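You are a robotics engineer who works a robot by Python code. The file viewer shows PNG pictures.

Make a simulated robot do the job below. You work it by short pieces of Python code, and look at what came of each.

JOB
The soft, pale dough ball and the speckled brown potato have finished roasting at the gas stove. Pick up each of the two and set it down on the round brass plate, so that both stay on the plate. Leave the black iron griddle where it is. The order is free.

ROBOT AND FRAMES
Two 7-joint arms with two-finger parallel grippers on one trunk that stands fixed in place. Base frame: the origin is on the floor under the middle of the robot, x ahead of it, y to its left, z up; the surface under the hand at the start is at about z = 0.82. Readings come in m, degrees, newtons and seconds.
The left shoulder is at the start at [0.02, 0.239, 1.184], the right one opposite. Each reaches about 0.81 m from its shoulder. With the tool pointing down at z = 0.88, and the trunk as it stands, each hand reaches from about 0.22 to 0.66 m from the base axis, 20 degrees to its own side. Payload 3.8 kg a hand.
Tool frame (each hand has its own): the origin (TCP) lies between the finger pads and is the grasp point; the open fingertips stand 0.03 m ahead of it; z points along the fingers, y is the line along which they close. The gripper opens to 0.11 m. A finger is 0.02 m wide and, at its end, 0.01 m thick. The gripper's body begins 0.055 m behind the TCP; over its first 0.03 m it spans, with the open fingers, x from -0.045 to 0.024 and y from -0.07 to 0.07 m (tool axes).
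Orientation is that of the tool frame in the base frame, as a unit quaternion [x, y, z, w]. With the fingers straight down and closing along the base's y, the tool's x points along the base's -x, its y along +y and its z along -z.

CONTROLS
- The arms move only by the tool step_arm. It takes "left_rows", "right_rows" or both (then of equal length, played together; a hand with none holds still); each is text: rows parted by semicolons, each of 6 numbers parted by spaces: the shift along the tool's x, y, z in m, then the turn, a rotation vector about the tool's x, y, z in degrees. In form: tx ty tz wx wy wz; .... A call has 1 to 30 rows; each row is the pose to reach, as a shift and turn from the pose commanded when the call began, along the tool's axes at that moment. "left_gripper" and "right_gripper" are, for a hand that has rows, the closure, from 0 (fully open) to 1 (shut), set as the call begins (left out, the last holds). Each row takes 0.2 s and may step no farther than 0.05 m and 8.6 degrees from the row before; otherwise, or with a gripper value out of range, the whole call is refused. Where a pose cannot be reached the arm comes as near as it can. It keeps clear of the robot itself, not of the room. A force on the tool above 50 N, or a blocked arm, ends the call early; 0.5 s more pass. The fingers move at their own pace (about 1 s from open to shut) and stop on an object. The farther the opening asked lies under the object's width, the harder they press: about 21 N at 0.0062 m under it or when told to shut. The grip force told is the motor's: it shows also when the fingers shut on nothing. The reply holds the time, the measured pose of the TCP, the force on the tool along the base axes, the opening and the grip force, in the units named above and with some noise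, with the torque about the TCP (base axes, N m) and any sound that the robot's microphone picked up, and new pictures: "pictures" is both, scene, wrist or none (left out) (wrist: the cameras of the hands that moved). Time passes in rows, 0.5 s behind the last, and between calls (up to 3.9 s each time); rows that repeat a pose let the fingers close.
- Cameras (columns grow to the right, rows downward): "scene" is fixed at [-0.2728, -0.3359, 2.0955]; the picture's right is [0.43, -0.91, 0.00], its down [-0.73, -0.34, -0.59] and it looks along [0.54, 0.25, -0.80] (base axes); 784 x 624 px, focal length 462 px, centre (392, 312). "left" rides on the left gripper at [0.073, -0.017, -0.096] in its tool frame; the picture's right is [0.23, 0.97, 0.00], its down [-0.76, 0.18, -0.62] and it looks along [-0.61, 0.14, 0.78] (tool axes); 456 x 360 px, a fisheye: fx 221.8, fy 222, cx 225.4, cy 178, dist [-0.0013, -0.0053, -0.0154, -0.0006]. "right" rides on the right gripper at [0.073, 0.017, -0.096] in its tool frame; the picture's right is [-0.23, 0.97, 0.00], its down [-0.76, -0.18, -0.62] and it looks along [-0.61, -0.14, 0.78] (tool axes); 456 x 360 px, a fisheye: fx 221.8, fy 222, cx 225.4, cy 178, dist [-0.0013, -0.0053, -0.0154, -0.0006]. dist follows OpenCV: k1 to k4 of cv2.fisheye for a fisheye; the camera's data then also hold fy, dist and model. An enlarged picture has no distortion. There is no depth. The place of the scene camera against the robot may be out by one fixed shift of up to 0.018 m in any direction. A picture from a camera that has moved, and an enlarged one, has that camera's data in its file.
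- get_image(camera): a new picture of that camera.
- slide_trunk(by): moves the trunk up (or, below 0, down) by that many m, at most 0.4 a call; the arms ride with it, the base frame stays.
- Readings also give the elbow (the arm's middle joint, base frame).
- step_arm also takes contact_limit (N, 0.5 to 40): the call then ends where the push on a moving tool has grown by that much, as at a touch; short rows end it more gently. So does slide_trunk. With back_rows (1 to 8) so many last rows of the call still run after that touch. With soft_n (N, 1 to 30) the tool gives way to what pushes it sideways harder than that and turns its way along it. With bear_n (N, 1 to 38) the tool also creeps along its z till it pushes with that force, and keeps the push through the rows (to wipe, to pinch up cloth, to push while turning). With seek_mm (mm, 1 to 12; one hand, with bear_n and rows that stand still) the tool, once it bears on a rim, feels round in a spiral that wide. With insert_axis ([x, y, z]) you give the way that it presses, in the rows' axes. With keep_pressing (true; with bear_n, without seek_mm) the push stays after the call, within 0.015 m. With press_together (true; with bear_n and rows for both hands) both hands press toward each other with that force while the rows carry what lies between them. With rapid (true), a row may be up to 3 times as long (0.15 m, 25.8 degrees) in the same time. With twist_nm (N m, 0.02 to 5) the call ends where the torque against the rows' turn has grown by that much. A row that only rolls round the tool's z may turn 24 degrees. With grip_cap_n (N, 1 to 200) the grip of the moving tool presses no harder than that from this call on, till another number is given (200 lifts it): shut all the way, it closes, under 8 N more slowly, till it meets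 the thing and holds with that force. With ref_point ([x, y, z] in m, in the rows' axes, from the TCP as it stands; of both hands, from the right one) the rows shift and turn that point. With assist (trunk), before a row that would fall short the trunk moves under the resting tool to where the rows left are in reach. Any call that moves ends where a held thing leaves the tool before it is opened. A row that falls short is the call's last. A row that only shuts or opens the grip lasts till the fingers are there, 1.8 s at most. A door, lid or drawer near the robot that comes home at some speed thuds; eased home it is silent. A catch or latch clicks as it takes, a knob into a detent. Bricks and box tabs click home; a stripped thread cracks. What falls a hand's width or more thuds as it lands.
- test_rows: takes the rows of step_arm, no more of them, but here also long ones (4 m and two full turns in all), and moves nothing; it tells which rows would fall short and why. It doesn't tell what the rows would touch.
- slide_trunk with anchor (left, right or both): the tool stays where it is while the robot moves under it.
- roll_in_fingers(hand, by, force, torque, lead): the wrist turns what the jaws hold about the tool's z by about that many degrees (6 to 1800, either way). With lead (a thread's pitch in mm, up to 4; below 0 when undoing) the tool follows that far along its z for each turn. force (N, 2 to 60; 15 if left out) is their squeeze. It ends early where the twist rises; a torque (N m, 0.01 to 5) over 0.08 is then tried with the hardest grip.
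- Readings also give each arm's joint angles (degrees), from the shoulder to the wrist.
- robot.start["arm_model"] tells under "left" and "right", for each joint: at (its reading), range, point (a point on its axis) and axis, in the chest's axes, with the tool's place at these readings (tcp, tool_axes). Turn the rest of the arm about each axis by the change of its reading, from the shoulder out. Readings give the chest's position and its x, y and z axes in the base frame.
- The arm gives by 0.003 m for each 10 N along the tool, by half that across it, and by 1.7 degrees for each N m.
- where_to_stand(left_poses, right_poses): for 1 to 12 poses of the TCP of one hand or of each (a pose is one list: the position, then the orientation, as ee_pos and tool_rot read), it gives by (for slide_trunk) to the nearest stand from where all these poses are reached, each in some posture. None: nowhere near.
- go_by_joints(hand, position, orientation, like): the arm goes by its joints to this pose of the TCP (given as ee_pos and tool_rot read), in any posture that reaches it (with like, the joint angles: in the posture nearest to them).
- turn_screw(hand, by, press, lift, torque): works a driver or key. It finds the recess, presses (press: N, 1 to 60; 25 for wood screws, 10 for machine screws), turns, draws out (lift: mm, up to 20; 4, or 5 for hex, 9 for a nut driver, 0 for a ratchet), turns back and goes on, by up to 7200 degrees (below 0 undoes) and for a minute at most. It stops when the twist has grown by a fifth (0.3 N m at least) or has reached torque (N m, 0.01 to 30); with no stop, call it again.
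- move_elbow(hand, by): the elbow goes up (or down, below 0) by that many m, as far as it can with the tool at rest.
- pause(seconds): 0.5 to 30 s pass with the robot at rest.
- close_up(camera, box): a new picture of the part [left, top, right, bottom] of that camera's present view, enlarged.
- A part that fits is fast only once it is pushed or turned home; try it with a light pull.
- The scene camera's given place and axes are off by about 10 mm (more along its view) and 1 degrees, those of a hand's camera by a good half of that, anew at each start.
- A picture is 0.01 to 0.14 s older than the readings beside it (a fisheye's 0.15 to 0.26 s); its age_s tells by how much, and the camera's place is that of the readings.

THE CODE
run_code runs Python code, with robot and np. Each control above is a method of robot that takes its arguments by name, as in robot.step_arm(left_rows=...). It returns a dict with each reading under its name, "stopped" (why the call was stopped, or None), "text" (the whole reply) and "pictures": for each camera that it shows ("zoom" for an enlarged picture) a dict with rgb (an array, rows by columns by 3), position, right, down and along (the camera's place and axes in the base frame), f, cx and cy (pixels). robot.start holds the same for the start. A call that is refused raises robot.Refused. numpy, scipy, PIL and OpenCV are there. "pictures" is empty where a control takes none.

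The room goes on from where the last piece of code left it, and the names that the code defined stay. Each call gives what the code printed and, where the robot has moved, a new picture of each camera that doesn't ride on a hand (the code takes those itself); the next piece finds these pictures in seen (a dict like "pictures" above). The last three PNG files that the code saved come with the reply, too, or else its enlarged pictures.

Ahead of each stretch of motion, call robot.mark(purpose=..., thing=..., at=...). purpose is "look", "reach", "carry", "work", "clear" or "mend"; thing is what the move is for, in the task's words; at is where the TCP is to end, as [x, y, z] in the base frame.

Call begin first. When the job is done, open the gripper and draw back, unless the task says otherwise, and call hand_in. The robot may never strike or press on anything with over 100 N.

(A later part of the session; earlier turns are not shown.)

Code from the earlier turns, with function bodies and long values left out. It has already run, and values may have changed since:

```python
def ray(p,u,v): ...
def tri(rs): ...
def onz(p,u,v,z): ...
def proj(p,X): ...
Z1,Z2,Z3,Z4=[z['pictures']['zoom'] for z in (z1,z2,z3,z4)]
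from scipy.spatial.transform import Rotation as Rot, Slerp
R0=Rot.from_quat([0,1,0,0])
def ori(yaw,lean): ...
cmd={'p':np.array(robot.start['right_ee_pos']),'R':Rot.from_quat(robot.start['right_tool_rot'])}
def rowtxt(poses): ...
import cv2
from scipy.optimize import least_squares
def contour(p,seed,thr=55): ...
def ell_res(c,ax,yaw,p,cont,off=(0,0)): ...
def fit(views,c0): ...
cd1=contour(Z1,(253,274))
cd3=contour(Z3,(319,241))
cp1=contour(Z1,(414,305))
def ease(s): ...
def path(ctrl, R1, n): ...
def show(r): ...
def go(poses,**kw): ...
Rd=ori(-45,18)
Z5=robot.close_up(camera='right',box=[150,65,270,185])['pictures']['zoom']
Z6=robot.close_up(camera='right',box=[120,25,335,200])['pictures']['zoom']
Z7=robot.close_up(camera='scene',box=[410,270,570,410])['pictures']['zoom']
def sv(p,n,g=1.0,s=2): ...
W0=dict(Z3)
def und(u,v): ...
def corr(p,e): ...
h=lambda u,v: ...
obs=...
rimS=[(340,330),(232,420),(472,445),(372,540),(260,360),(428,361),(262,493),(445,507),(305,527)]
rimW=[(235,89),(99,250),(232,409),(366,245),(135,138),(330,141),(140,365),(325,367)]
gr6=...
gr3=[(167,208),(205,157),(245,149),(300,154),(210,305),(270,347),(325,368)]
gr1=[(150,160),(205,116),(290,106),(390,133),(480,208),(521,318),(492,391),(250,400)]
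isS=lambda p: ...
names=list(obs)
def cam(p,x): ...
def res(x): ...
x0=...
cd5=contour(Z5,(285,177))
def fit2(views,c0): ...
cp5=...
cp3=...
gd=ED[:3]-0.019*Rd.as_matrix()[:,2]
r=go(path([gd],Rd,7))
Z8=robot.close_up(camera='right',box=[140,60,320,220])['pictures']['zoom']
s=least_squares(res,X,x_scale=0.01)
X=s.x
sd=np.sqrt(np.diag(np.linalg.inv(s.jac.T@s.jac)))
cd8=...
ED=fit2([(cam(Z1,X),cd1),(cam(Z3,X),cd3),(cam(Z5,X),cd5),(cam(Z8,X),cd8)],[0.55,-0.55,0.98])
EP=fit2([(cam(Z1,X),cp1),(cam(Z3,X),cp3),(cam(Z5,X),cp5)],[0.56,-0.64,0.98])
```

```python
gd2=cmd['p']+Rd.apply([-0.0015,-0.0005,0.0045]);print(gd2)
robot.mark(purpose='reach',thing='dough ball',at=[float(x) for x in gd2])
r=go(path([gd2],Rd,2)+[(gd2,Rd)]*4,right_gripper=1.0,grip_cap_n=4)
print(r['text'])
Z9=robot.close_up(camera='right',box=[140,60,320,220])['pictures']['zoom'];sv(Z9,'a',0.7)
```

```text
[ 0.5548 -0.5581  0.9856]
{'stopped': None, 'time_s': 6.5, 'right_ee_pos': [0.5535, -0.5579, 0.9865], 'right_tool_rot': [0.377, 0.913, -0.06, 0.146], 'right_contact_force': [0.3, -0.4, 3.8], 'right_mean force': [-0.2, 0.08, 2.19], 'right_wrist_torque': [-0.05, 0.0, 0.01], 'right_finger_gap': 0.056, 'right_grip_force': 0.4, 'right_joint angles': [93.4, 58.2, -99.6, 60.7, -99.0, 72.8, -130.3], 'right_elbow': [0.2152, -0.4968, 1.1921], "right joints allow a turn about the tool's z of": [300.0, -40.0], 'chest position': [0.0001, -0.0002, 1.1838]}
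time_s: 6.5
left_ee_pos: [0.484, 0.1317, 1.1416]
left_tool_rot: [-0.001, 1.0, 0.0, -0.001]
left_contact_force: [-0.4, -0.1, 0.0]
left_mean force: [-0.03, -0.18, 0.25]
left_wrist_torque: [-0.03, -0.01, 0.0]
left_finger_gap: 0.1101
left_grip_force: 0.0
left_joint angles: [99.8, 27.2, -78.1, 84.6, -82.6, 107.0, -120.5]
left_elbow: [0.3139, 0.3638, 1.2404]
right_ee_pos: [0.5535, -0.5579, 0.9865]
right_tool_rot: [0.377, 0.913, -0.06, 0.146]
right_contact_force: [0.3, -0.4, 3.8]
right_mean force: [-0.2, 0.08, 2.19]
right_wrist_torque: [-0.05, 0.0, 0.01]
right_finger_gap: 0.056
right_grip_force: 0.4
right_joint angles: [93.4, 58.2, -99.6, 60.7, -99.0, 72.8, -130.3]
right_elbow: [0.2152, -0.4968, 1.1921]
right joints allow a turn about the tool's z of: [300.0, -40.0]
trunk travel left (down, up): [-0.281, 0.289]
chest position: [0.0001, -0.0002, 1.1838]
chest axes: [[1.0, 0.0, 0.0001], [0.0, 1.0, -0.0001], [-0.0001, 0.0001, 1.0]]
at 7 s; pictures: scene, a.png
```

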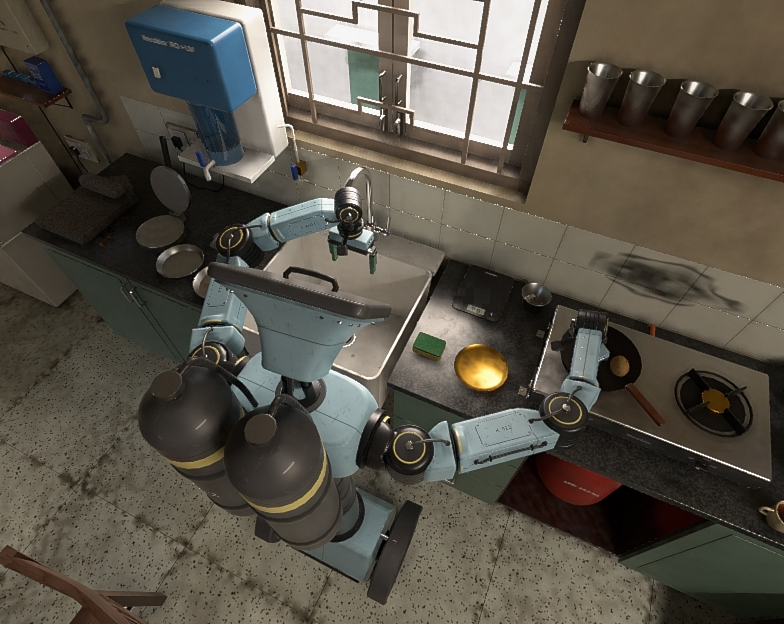

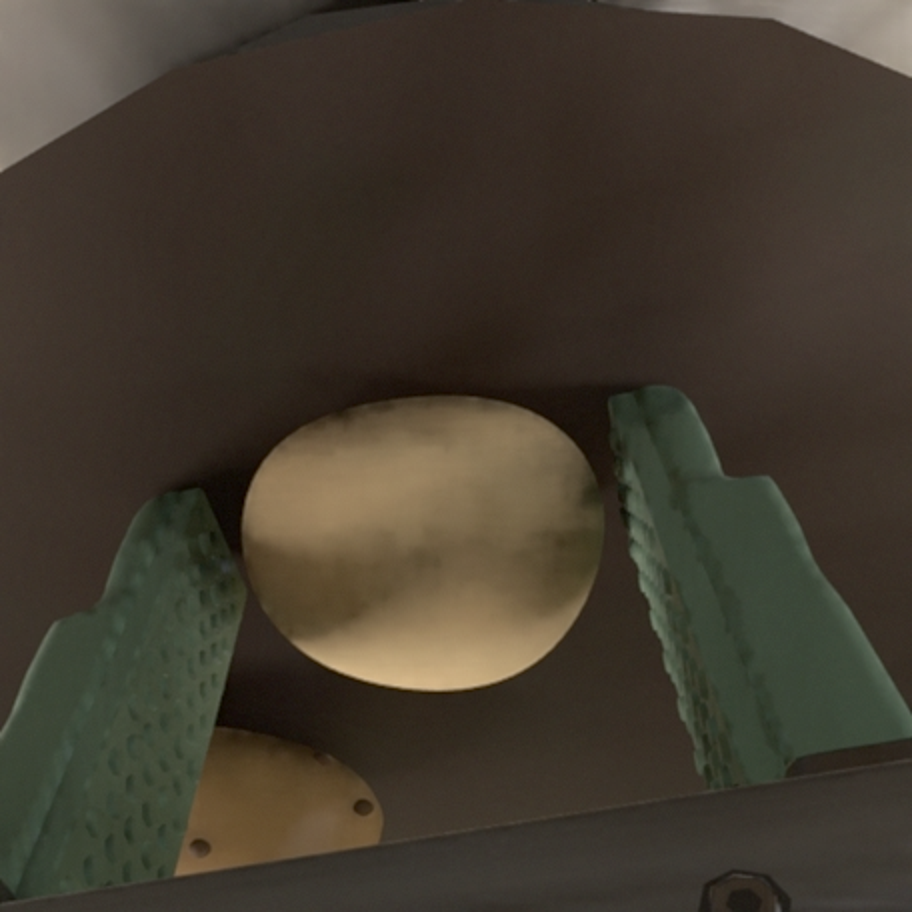

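```python
gd3=cmd['p']+np.array([0,0,0.0017])
robot.mark(purpose='reach',thing='dough ball',at=[float(x) for x in gd3])
r=go([(gd3,Rd)]*2)
Z9=robot.close_up(camera='right',box=[140,60,320,220])['pictures']['zoom'];sv(Z9,'a',0.7)
```

```text
{'stopped': None, 'time_s': 7.5, 'right_ee_pos': [0.5547, -0.5592, 0.9875], 'right_tool_rot': [0.376, 0.913, -0.06, 0.146], 'right_contact_force': [-0.5, -0.8, 0.8], 'right_wrist_torque': [0.01, 0.03, 0.02], 'right_finger_gap': 0.0405, 'right_grip_force': 1.4, 'right_joint angles': [93.5, 58.2, -99.6, 60.6, -99.0, 73.0, -130.5], 'right_elbow': [0.2131, -0.4992, 1.1922], "right joints allow a turn about the tool's z of": [300.0, -40.0], 'chest position': [0.0002, -0.0003, 1.1838]}
at 8 s; pictures: scene, a.png
```

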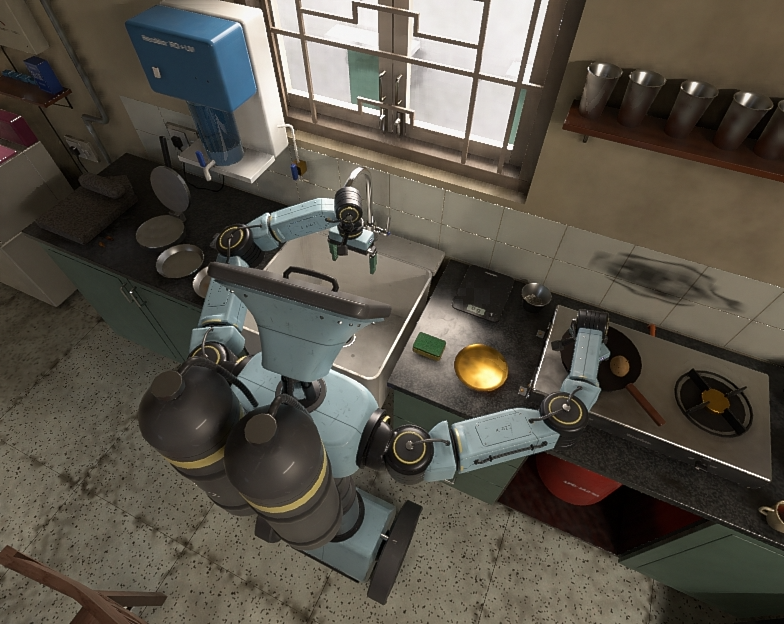

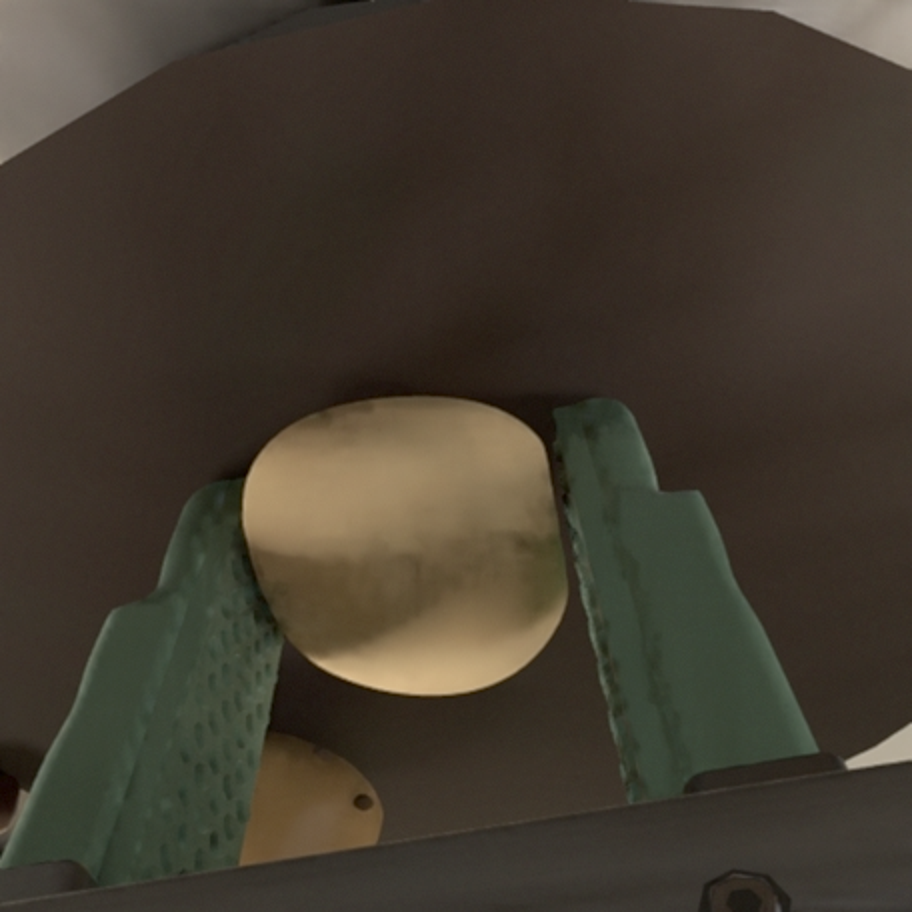

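```python
q=robot.close_up(camera='right',box=[140,60,320,220]);print(q['text']);Z9=q['pictures']['zoom'];sv(Z9,'a',0.7)
```

```text
2.13 times; it has an f, cx and cy of its own
at 8 s; pictures: a.png
```

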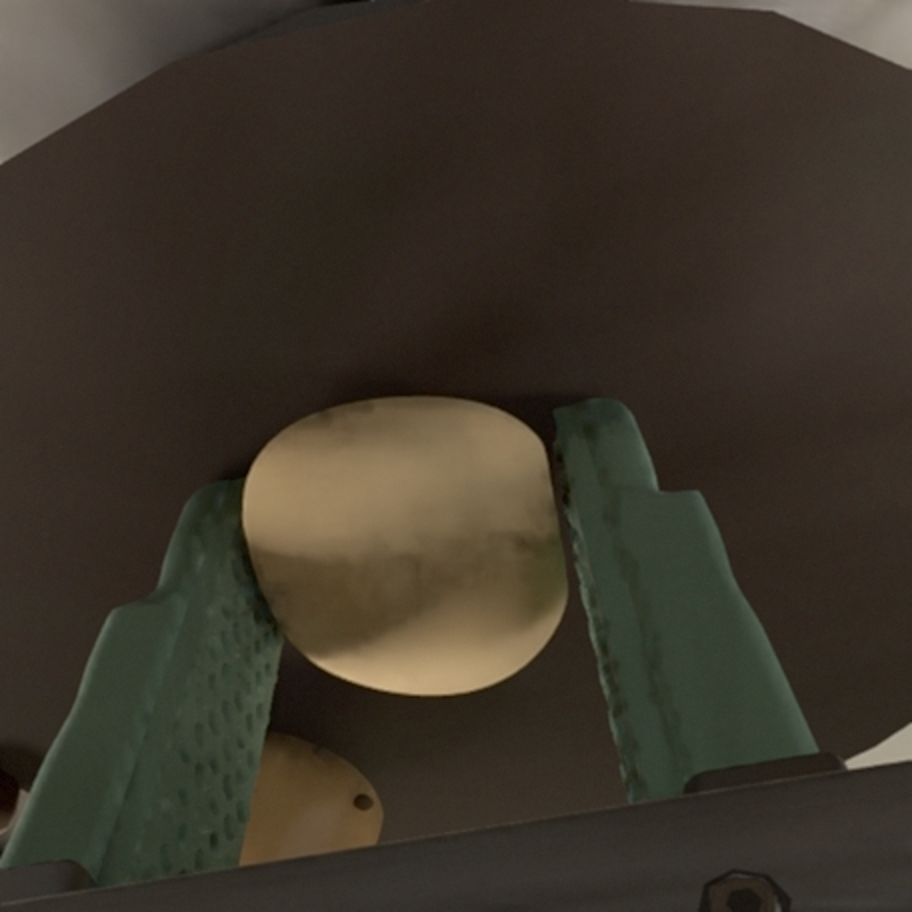

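```python
plate=np.array([0.4864,-0.295])
up=cmd['p']+np.array([-0.008,0.022,0.045])
robot.mark(purpose='carry',thing='dough ball',at=[float(x) for x in up])
r=go(path([cmd['p']+[0,0,0.035],up],Rd,5),right_gripper=0.69,grip_cap_n=2.2)
Z9=robot.close_up(camera='right',box=[140,60,320,220])['pictures']['zoom'];sv(Z9,'a',0.7)
```

```text
{'stopped': None, 'time_s': 9.4, 'right_ee_pos': [0.5454, -0.5358, 1.0333], 'right_tool_rot': [0.377, 0.913, -0.058, 0.143], 'right_contact_force': [0.3, -0.9, -1.0], 'right_wrist_torque': [0.01, -0.03, 0.01], 'right_finger_gap': 0.0338, 'right_grip_force': 2.1, 'right_joint angles': [98.5, 59.8, -98.3, 67.3, -99.8, 79.9, -126.9], 'right_elbow': [0.2071, -0.5026, 1.2091], "right joints allow a turn about the tool's z of": [300.0, -40.0], 'chest position': [0.0003, -0.0003, 1.1838]}
at 9 s; pictures: scene, a.png
```

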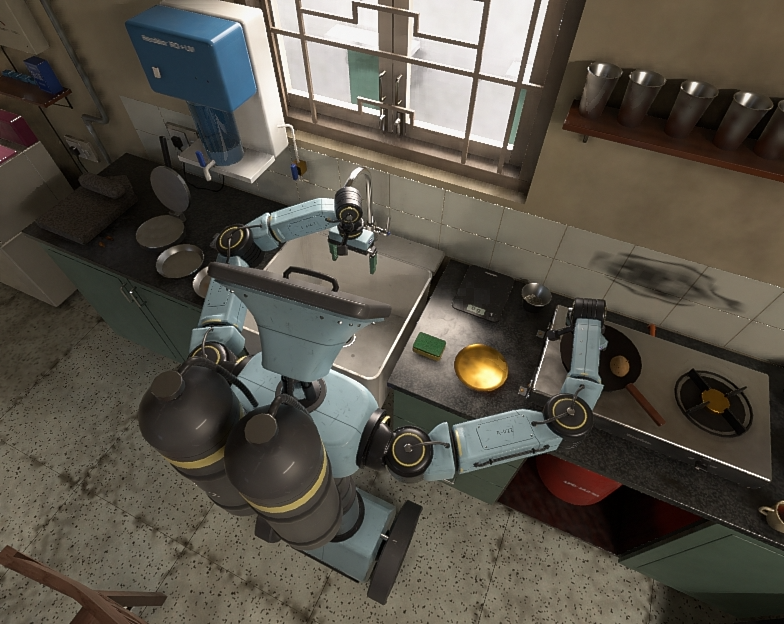

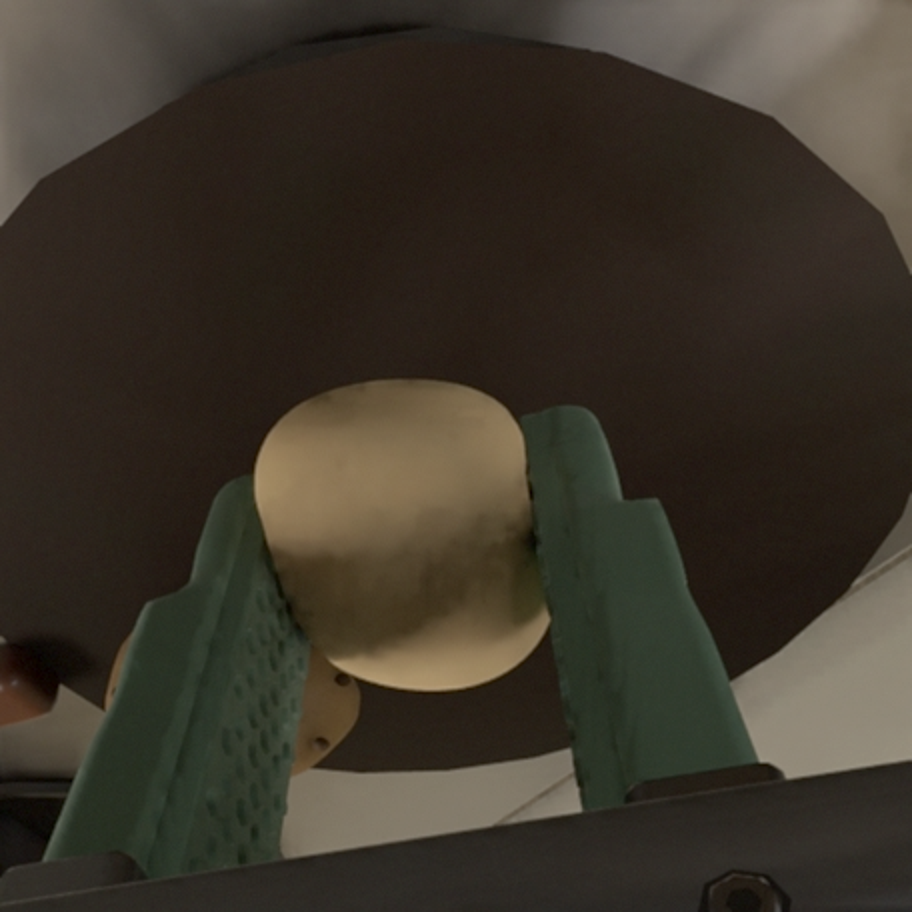

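```python
Rd2=ori(-35,18)
tgt=np.array([0.521,-0.298,0.0])-0.023*Rd2.as_matrix()[:,2];tgt[2]=0.882
ps=path([[0.535,-0.40,1.06],[tgt[0],tgt[1],1.02],tgt],Rd2,14)
t=robot.test_rows(right_rows=rowtxt(ps));print(t['text'],tgt)
if 'every row' in t['text']:
    robot.mark(purpose='carry',thing='dough ball',at=[float(tgt[0]),float(tgt[1]),0.859])
    r=go(ps)
    W2=robot.get_image(camera='right')['pictures']['right'];sv(W2,'a',0.8)
    Z10=robot.close_up(camera='right',box=[80,0,370,230])['pictures']['zoom'];sv(Z10,'b',0.8)
    Z11=robot.close_up(camera='scene',box=[430,310,550,410])['pictures']['zoom'];sv(Z11,'c',0.8,1)
```

```text
every row is in reach [ 0.5152 -0.2939  0.882 ]
{'stopped': None, 'time_s': 12.7, 'right_ee_pos': [0.5142, -0.2935, 0.8821], 'right_tool_rot': [0.297, 0.942, -0.045, 0.15], 'right_contact_force': [0.8, -0.2, 0.0], 'right_wrist_torque': [0.02, -0.01, -0.01], 'right_finger_gap': 0.0336, 'right_grip_force': 0.8, 'right_joint angles': [86.1, 46.9, -105.9, 95.0, -113.5, 70.6, -89.5], 'right_elbow': [0.2603, -0.453, 1.1597], "right joints allow a turn about the tool's z of": [300.0, -80.0], 'chest position': [0.0003, -0.0007, 1.183]}
at 13 s; pictures: scene, a.png, b.png, c.png
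```

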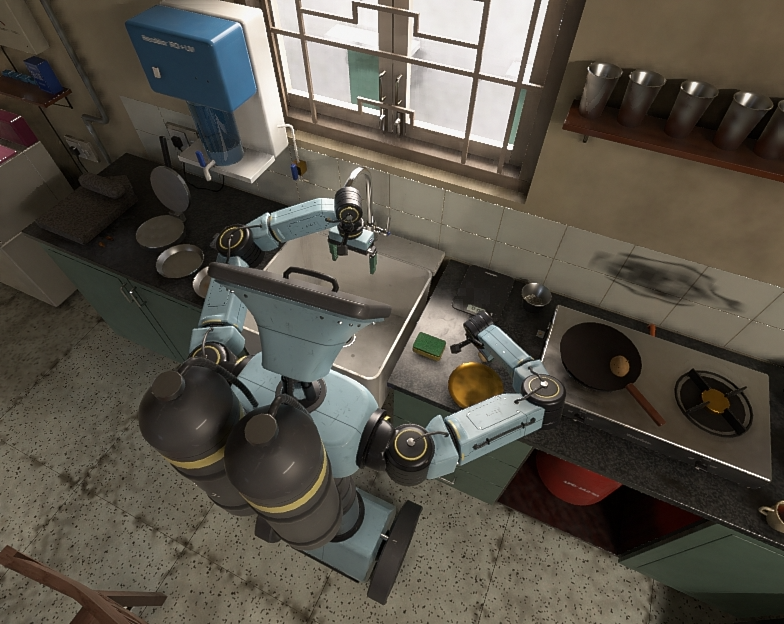

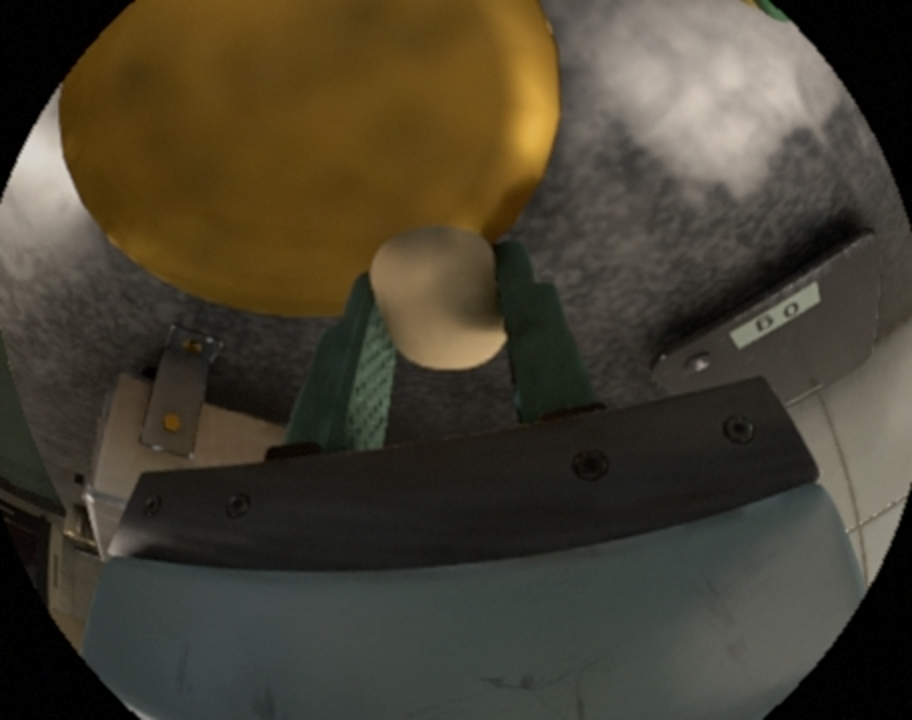

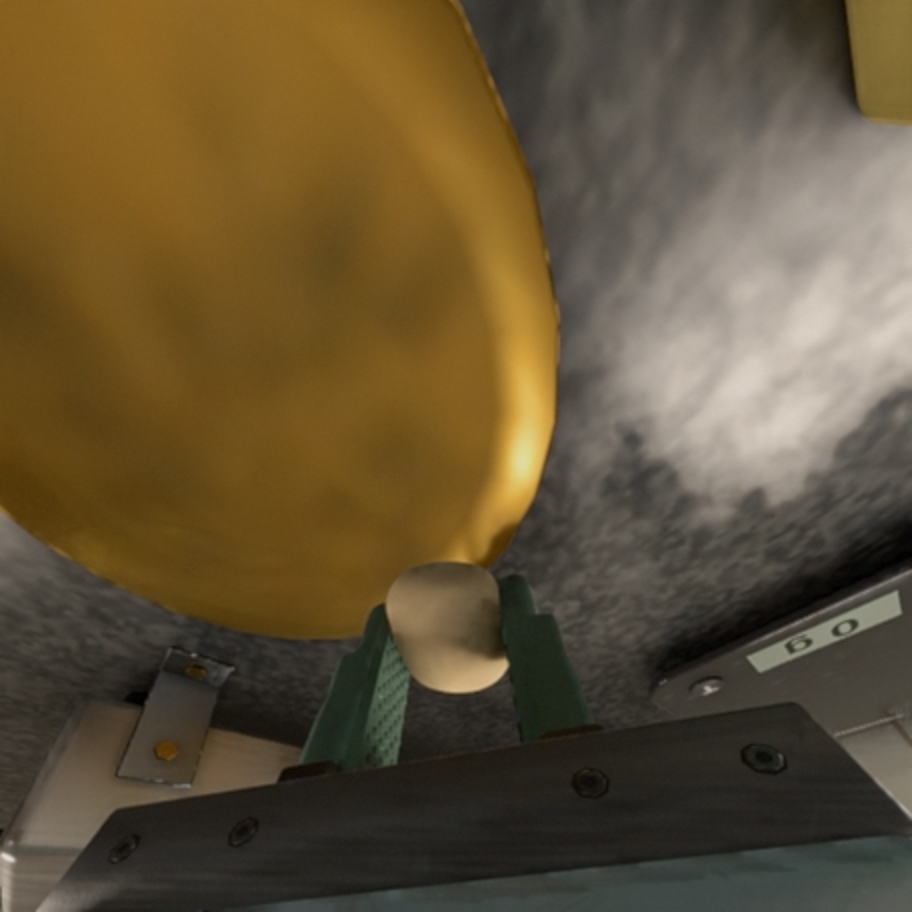

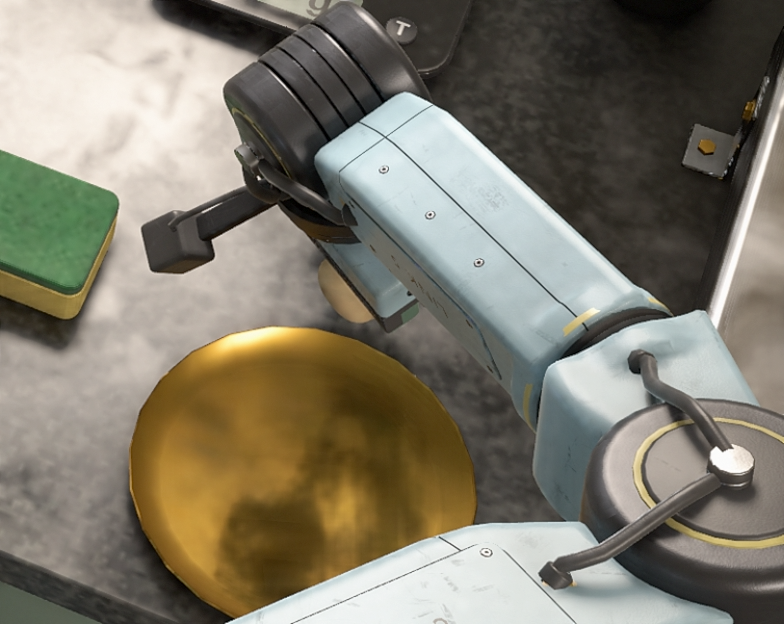

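```python
print(r['text'])
def circ(p,l,z):
    pts=np.array([onz(cam(p,X),u,v,z) for u,v in l]);A=np.c_[2*pts[:,:2],np.ones(len(pts))];s=np.linalg.lstsq(A,(pts[:,:2]**2).sum(1),rcond=None)[0];return s[:2],np.sqrt(s[2]+s[0]**2+s[1]**2)
rimS2=[(275,326),(215,337),(163,375),(130,450),(140,522),(180,582),(225,612),(350,338),(415,376),(462,435),(477,500)]
W2p=dict(W2)
rimW2=[und(*h(*a)) for a in [(110,2),(70,65),(60,120),(75,188),(112,242),(180,290),(255,313),(325,316),(510,228),(545,170),(560,105),(553,35)]]
for z in (0.82,0.825,0.83,0.835,0.84): print(z,circ(Z11,rimS2,z),circ(W2p,rimW2,z),'old',circ(Z7,rimS,z))
print('bolt1',tri([ray(cam(Z10,X),*h(196,671)),ray(cam(Z4,X),17,290)]))
Z12=robot.close_up(camera='scene',box=[430,310,550,410])['pictures']['zoom'];sv(Z12,'c',0.8,1)
```

```text
time_s: 12.7
left_ee_pos: [0.484, 0.1315, 1.1416]
left_tool_rot: [-0.001, 1.0, 0.0, -0.001]
left_contact_force: [-0.4, 0.2, 0.4]
left_wrist_torque: [-0.03, -0.01, 0.03]
left_finger_gap: 0.1101
left_grip_force: 0.0
left_joint angles: [99.8, 27.2, -78.1, 84.6, -82.5, 107.0, -120.5]
left_elbow: [0.317, 0.359, 1.2418]
right_ee_pos: [0.5142, -0.2935, 0.8821]
right_tool_rot: [0.297, 0.942, -0.045, 0.15]
right_contact_force: [0.8, -0.2, 0.0]
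right_wrist_torque: [0.02, -0.01, -0.01]
right_finger_gap: 0.0336
right_grip_force: 0.8
right_joint angles: [86.1, 46.9, -105.9, 95.0, -113.5, 70.6, -89.5]
right_elbow: [0.2603, -0.453, 1.1597]
right joints allow a turn about the tool's z of: [300.0, -80.0]
trunk travel left (down, up): [-0.281, 0.289]
chest position: [0.0003, -0.0007, 1.183]
chest axes: [[1.0, 0.0, 0.0], [0.0, 1.0, 0.0001], [0.0, -0.0001, 1.0]]
0.82 (array([ 0.4169, -0.3016]), np.float64(0.08569104749437763)) (array([ 0.4564, -0.3055]), np.float64(0.09068500690631683)) old (array([ 0.4899, -0.2948]), np.float64(0.08510713056748323))
0.825 (array([ 0.4141, -0.3018]), np.float64(0.08535798794915778)) (array([ 0.456 , -0.3024]), np.float64(0.08720470981983858)) old (array([ 0.4869, -0.295 ]), np.float64(0.08477634056046747))
0.83 (array([ 0.4113, -0.302 ]), np.float64(0.08502492840393815)) (array([ 0.4556, -0.2993]), np.float64(0.08372441273336147)) old (array([ 0.4838, -0.2952]), np.float64(0.08444555055345339))
0.835 (array([ 0.4086, -0.3022]), np.float64(0.08469186885871906)) (array([ 0.4551, -0.2962]), np.float64(0.08024411564688286)) old (array([ 0.4808, -0.2954]), np.float64(0.08411476054644074))
0.84 (array([ 0.4058, -0.3023]), np.float64(0.08435880931350069)) (array([ 0.4547, -0.2931]), np.float64(0.07676381856040257)) old (array([ 0.4777, -0.2956]), np.float64(0.083783970539424))
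bolt1 (array([ 0.4657, -0.4364,  0.8218]), [0.00045698693192796204, 0.0004569869319280207])
at 13 s; pictures: c.png
```

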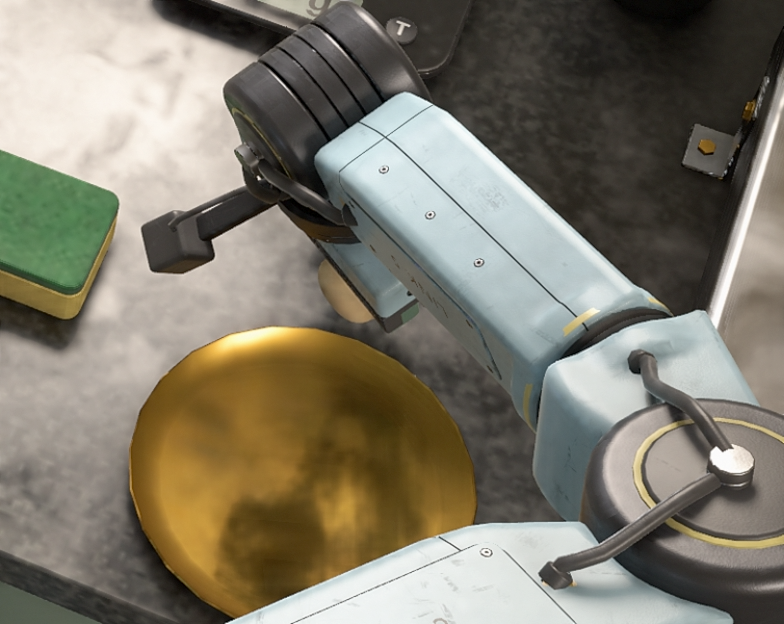

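```python
robot.mark(purpose='look',thing='brass plate',at=[float(x) for x in cmd['p']])
r=robot.pause(seconds=0.5);show(r)
W3=robot.get_image(camera='right')['pictures']['right'];sv(W3,'a',0.8)
Z12=robot.close_up(camera='scene',box=[415,330,535,430])['pictures']['zoom'];sv(Z12,'c',0.8,1)
```

```text
{'stopped': None, 'time_s': 13.3, 'right_ee_pos': [0.5143, -0.2934, 0.8825], 'right_tool_rot': [0.297, 0.942, -0.045, 0.15], 'right_contact_force': [0.7, 0.1, -0.3], 'right_mean force': [0.3, 0.05, -0.64], 'right_wrist_torque': [0.01, -0.02, 0.01], 'right_finger_gap': 0.0336, 'right_grip_force': 1.2, 'right_joint angles': [86.2, 46.9, -105.9, 95.1, -113.5, 70.6, -89.6], 'right_elbow': [0.2603, -0.453, 1.1597], 'chest position': [0.0003, -0.0006, 1.183]}
at 13 s; pictures: scene, a.png, c.png
```

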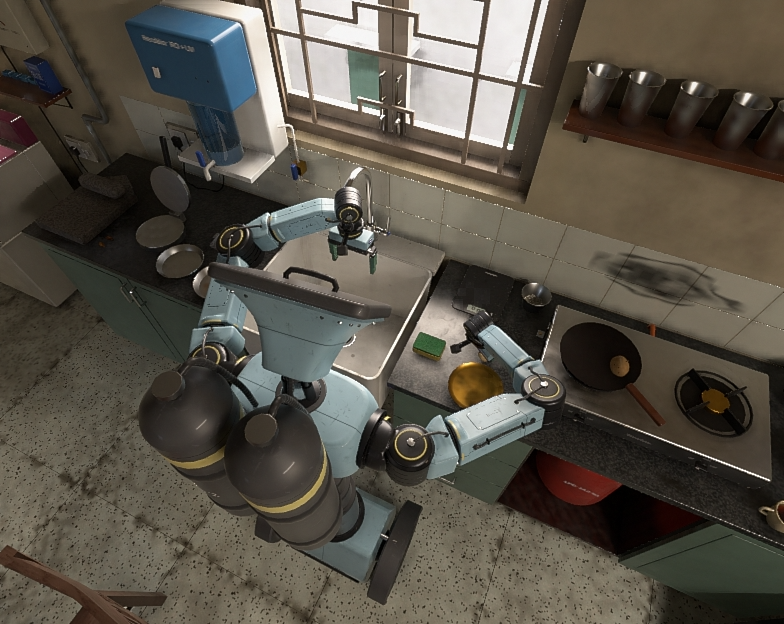

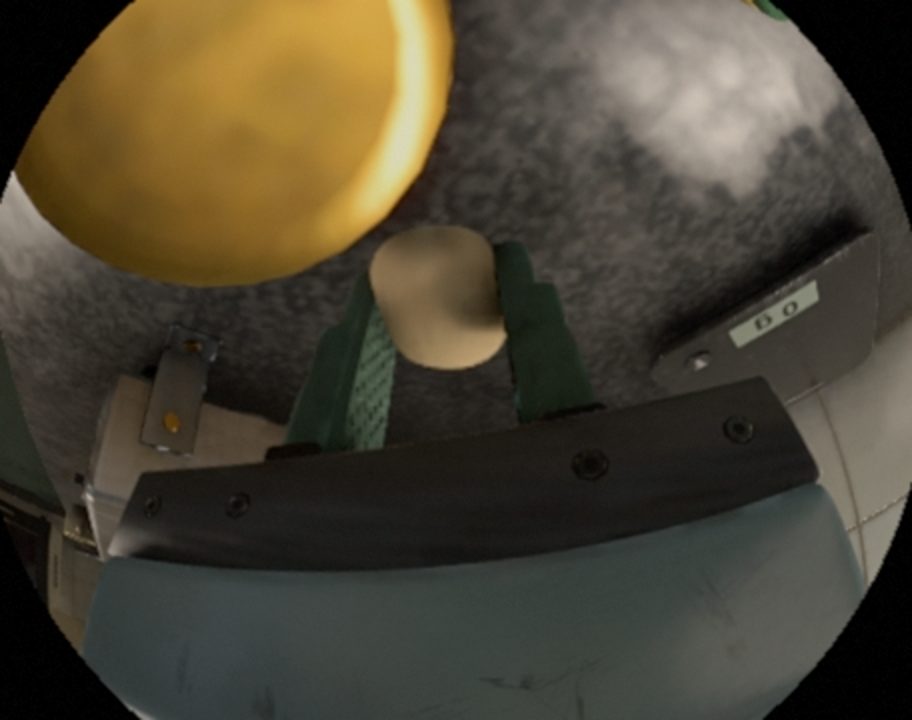

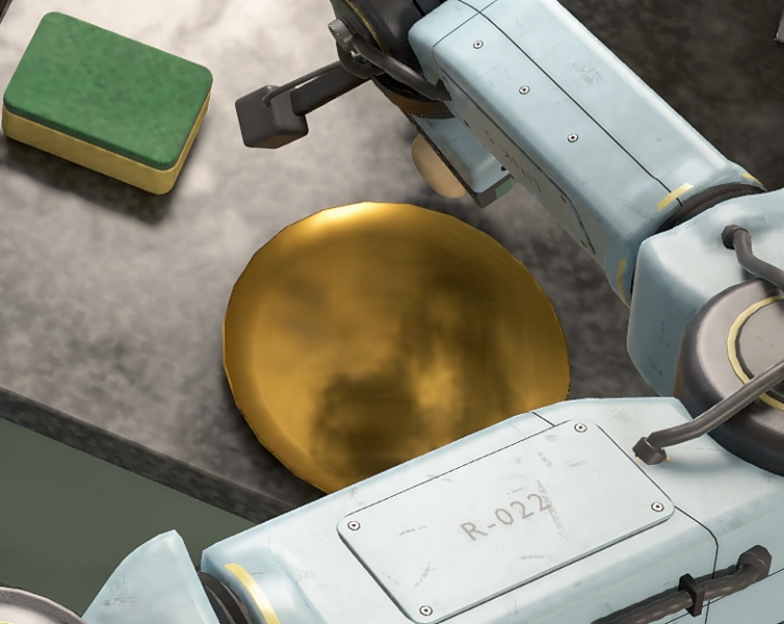

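```python
rimS3=[(368,202),(310,213),(256,252),(224,326),(233,398),(273,457),(320,489),(443,213),(508,251),(555,311),(570,378)]
rimW3=[und(*h(*a)) for a in [(20,182),(55,230),(110,265),(180,284),(245,285),(305,269),(360,240),(405,195),(437,135),(453,65),(450,10)]]
for z in (0.825,0.83,0.835): print(z,circ(Z12,rimS3,z),circ(W3,rimW3,z))
print('edge',onz(cam(Z12,X),0,388,0.82),onz(cam(Z12,X),250,487,0.82))
print('sponge',[onz(cam(Z12,X),u,v,0.848) for u,v in [(45,12),(213,72),(170,170),(3,105)]])
print('floor ring',[np.linalg.norm(onz(cam(W3,X),*und(*h(*a)),0.823)[:2]-circ(W3,rimW3,0.83)[0]) for a in [(395,60),(380,140),(330,205)]])
```

```text
0.825 (array([ 0.4137, -0.3019]), np.float64(0.0853021699530317)) (array([ 0.4139, -0.3054]), np.float64(0.08767346115761603))
0.83 (array([ 0.411 , -0.3021]), np.float64(0.08496932820484346)) (array([ 0.4151, -0.3022]), np.float64(0.08418558391352929))
0.835 (array([ 0.4082, -0.3023]), np.float64(0.08463648645665689)) (array([ 0.4164, -0.299 ]), np.float64(0.08069770666944645))
edge [ 0.3155 -0.1323  0.82  ] [ 0.3183 -0.2622  0.82  ]
sponge [array([ 0.5119, -0.0712,  0.848 ]), array([ 0.5143, -0.1647,  0.848 ]), array([ 0.4501, -0.1663,  0.848 ]), array([ 0.4498, -0.0742,  0.848 ])]
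floor ring [np.float64(0.06854606575480568), np.float64(0.0692999050386317), np.float64(0.0692285528740984)]
at 13 s; pictures: none, as the robot has not moved
```

```python
plate=np.array([0.414,-0.3025])
tgt=np.array([plate[0]+0.034,plate[1]-0.005,0.0])-0.023*Rd2.as_matrix()[:,2];tgt[2]=0.868
robot.mark(purpose='carry',thing='dough ball',at=[float(tgt[0]),float(tgt[1]),0.857])
r=go(path([[tgt[0],tgt[1],0.885],tgt],Rd2,6))
if not r['stopped']:
    r=go([(tgt-[0,0,d],Rd2) for d in (0.004,0.007,0.0095,0.011)],contact_limit=2.0)
W4=robot.get_image(camera='right')['pictures']['right'];sv(W4,'a',0.8)
Z9=robot.close_up(camera='right',box=[140,60,320,220])['pictures']['zoom'];sv(Z9,'b',0.7)
Z12=robot.close_up(camera='scene',box=[415,330,535,430])['pictures']['zoom'];sv(Z12,'c',0.8,1)
```

```text
{'stopped': None, 'time_s': 14.8, 'right_ee_pos': [0.4409, -0.3039, 0.8679], 'right_tool_rot': [0.297, 0.942, -0.046, 0.151], 'right_contact_force': [0.5, -0.2, -0.8], 'right_wrist_torque': [-0.02, 0.04, -0.01], 'right_finger_gap': 0.0337, 'right_grip_force': 0.9, 'right_joint angles': [84.4, 56.3, -107.9, 111.8, -120.8, 72.1, -80.8], 'right_elbow': [0.2193, -0.49, 1.1561], "right joints allow a turn about the tool's z of": [300.0, -100.0], 'chest position': [0.0003, -0.0006, 1.183]}
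{'stopped': None, 'time_s': 15.9, 'right_ee_pos': [0.4412, -0.3047, 0.8582], 'right_tool_rot': [0.297, 0.942, -0.046, 0.151], 'right_contact_force': [0.4, -0.5, 2.0], 'right_wrist_torque': [0.0, 0.0, 0.03], 'right_finger_gap': 0.0334, 'right_grip_force': 1.5, 'right_joint angles': [83.2, 55.8, -108.2, 110.9, -121.9, 71.2, -80.4], 'right_elbow': [0.2205, -0.4902, 1.1505], "right joints allow a turn about the tool's z of": [300.0, -100.0], 'chest position': [0.0002, -0.0006, 1.183]}
at 16 s; pictures: scene, a.png, b.png, c.png
```

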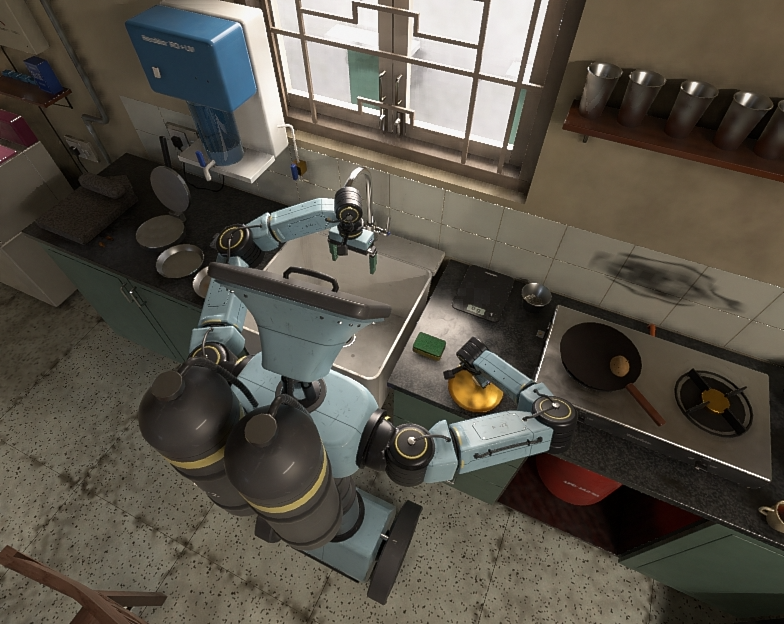

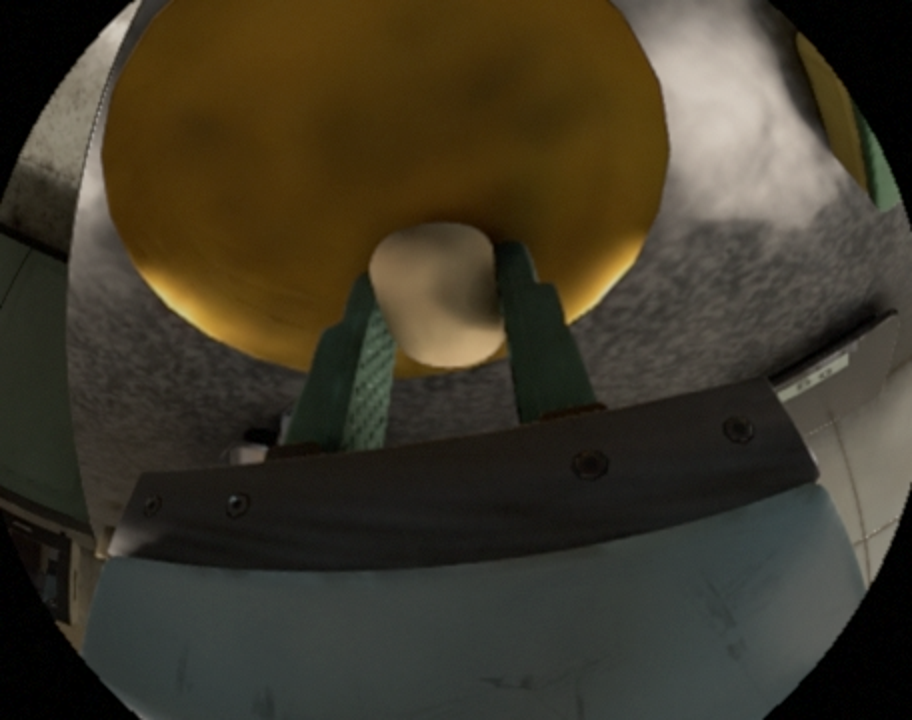

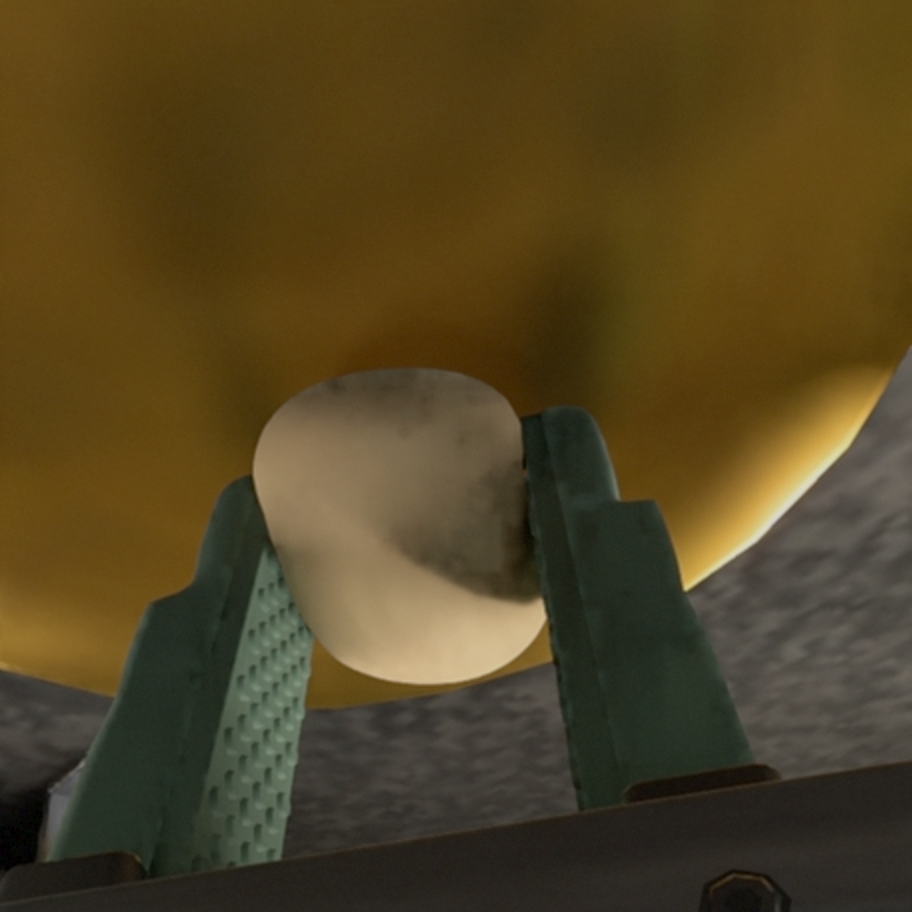

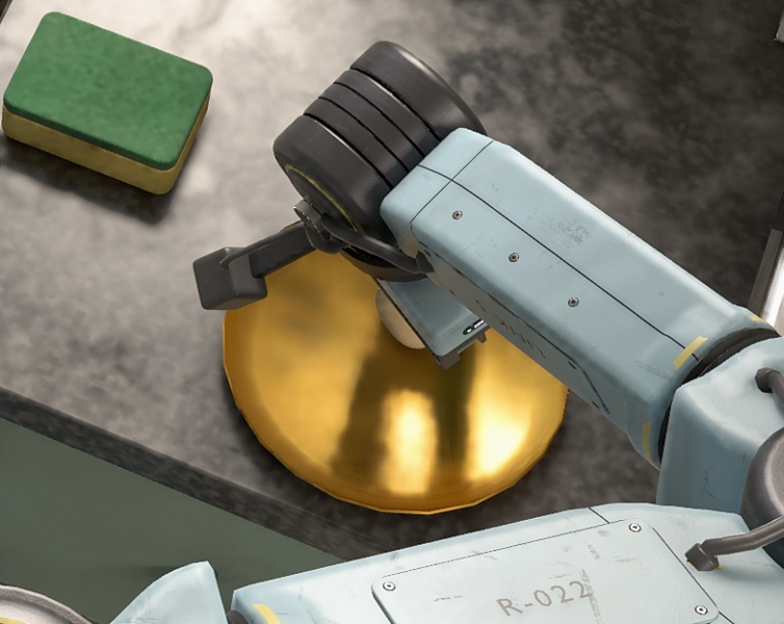

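```python
def ori3(yaw,lean,roll): return Rot.from_euler('z',yaw,degrees=True)*Rot.from_euler('x',-roll,degrees=True)*Rot.from_euler('y',-lean,degrees=True)*R0
for yaw in (-5,-15,-20,-25,-30):
  for lean,roll in ((28,0),(35,0),(42,0),(30,8),(36,8)):
        R=ori3(yaw,lean,roll);P=EP[:3]-0.017*R.as_matrix()[:,2];pre=P-0.09*R.as_matrix()[:,2]
        ps=path([cmd['p']+[-0.02,0.0,0.2],[0.47,-0.48,1.09],pre],R,16)+[((pre+P)/2,R),(P,R)]
        t=robot.test_rows(right_rows=rowtxt(ps))
        print(yaw,lean,roll,t['text'][:150])
```

```text
-5 28 0 right hand would fall short: row 13, 14, 15, 16, 17, 18 (row 13: joint 7 at its end (1 is at the shoulder); short by 0.008 m and 1.0 degrees; another 
-5 35 0 right hand would fall short: row 14, 15, 16, 17, 18 (row 14: joint 7 at its end (1 is at the shoulder); short by 0.024 m and 2.0 degrees; another post
-5 42 0 right hand would fall short: row 14, 15, 16, 17, 18 (row 14: joint 7 at its end (1 is at the shoulder); short by 0.016 m and 1.0 degrees; another post
-5 30 8 right hand would fall short: row 14, 15, 16, 17, 18 (row 14: joint 7 at its end (1 is at the shoulder); short by 0.011 m and 1.0 degrees; another post
-5 36 8 right hand would fall short: row 15, 16, 17, 18 (row 15: joint 7 at its end (1 is at the shoulder); short by 0.017 m and 1.0 degrees; another posture 
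-15 28 0 right hand would fall short: row 16, 17, 18 (row 16: joint 7 at its end (1 is at the shoulder); short by 0.006 m and 0.0 degrees; another posture of t
-15 35 0 right hand would fall short: row 18 (row 18: joint 7 at its end (1 is at the shoulder); short by 0.034 m and 0.0 degrees; another posture of the arm r
-15 42 0 every row is in reach
-15 30 8 right hand would fall short: row 18 (row 18: joint 7 at its end (1 is at the shoulder); short by 0.008 m and 0.0 degrees; another posture of the arm r
-15 36 8 every row is in reach
-20 28 0 right hand would fall short: row 18 (row 18: joint 7 at its end (1 is at the shoulder); short by 0.016 m and 0.0 degrees; another posture of the arm r
-20 35 0 every row is in reach
-20 42 0 every row is in reach
-20 30 8 every row is in reach
-20 36 8 every row is in reach
-25 28 0 every row is in reach
-25 35 0 every row is in reach
-25 42 0 every row is in reach
-25 30 8 every row is in reach
-25 36 8 every row is in reach
-30 28 0 every row is in reach
-30 35 0 every row is in reach
-30 42 0 every row is in reach
-30 30 8 every row is in reach
-30 36 8 every row is in reach
at 16 s; pictures: scene
```

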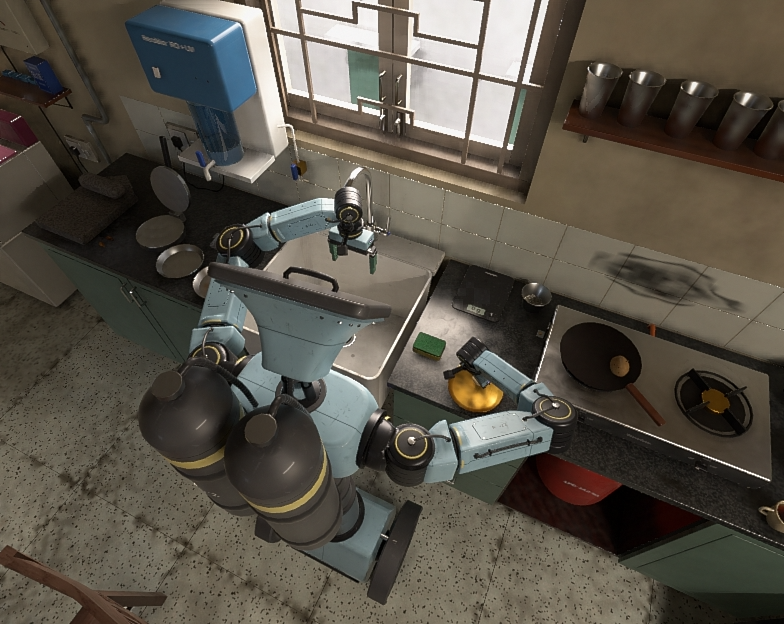

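```python
Rp=ori3(-20,34,4);zp=Rp.as_matrix()[:,2]
P=EP[:3]-0.017*zp;pre=P-0.06*zp+np.array([0,0,0.025])
p0=cmd['p'].copy()
t=robot.test_rows(right_rows=rowtxt(path([p0+[-0.02,0.015,0.2],[0.47,-0.50,1.11],pre],Rp,17)+[((pre+P)/2,Rp),(P,Rp)]));print(t['text'],pre,P)
if 'every row' in t['text']:
    robot.mark(purpose='clear',thing='dough ball',at=[float(x) for x in p0+[0,0,0.002]])
    r=go([(p0+[0,0,0.001],Rd2),(p0+[0,0,0.002],Rd2)],right_gripper=0.42,grip_cap_n=9)
    if r['right_finger_gap']>0.056:
        robot.mark(purpose='reach',thing='potato',at=[float(x) for x in pre])
        ps=path([cmd['p']+[-0.02,0.015,0.2],[0.47,-0.50,1.11],pre],Rp,17)
        print(np.array([p for p,_ in ps]))
        r=go(ps)
    Z13=robot.close_up(camera='right',box=[140,30,320,190])['pictures']['zoom'];sv(Z13,'a',0.7)
    Z12=robot.close_up(camera='scene',box=[415,330,535,430])['pictures']['zoom'];sv(Z12,'c',0.8,1)
```

```text
every row is in reach [ 0.5289 -0.6352  1.058 ] [ 0.5593 -0.6499  0.9834]
{'stopped': None, 'time_s': 17.0, 'right_ee_pos': [0.4412, -0.3036, 0.859], 'right_tool_rot': [0.297, 0.942, -0.046, 0.151], 'right_contact_force': [0.7, 0.3, -0.7], 'right_wrist_torque': [-0.01, -0.02, 0.01], 'right_finger_gap': 0.0635, 'right_grip_force': 0.1, 'right_joint angles': [83.3, 55.7, -108.1, 110.9, -121.7, 71.3, -80.4], 'right_elbow': [0.2232, -0.4905, 1.1496], "right joints allow a turn about the tool's z of": [300.0, -100.0], 'chest position': [0.0003, -0.0006, 1.183]}
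[[ 0.4416 -0.303   0.8649]
 [ 0.4402 -0.3027  0.8813]
 [ 0.4386 -0.3042  0.9054]
 [ 0.4376 -0.3096  0.9344]
 [ 0.438  -0.3209  0.9651]
 [ 0.4403 -0.339   0.995 ]
 [ 0.4449 -0.3642  1.0219]
 [ 0.4517 -0.3955  1.044 ]
 [ 0.4606 -0.4314  1.0605]
 [ 0.4711 -0.4695  1.0712]
 [ 0.4825 -0.5076  1.0763]
 [ 0.494  -0.5433  1.0767]
 [ 0.505  -0.5747  1.0737]
 [ 0.5146 -0.6004  1.0687]
 [ 0.5222 -0.6193  1.0635]
 [ 0.5272 -0.6311  1.0595]
 [ 0.5289 -0.6352  1.058 ]]
{'stopped': None, 'time_s': 20.7, 'right_ee_pos': [0.5299, -0.6339, 1.0577], 'right_tool_rot': [0.157, 0.943, -0.082, 0.282], 'right_contact_force': [-0.8, 0.5, -0.3], 'right_wrist_torque': [0.04, 0.0, -0.01], 'right_finger_gap': 0.0635, 'right_grip_force': 0.1, 'right_joint angles': [100.8, 73.5, -98.9, 70.0, -101.6, 61.0, -161.4], 'right_elbow': [0.1395, -0.5395, 1.2021], "right joints allow a turn about the tool's z of": [330.0, -10.0], 'chest position': [0.0007, 0.0003, 1.1848]}
at 21 s; pictures: scene, a.png, c.png
```

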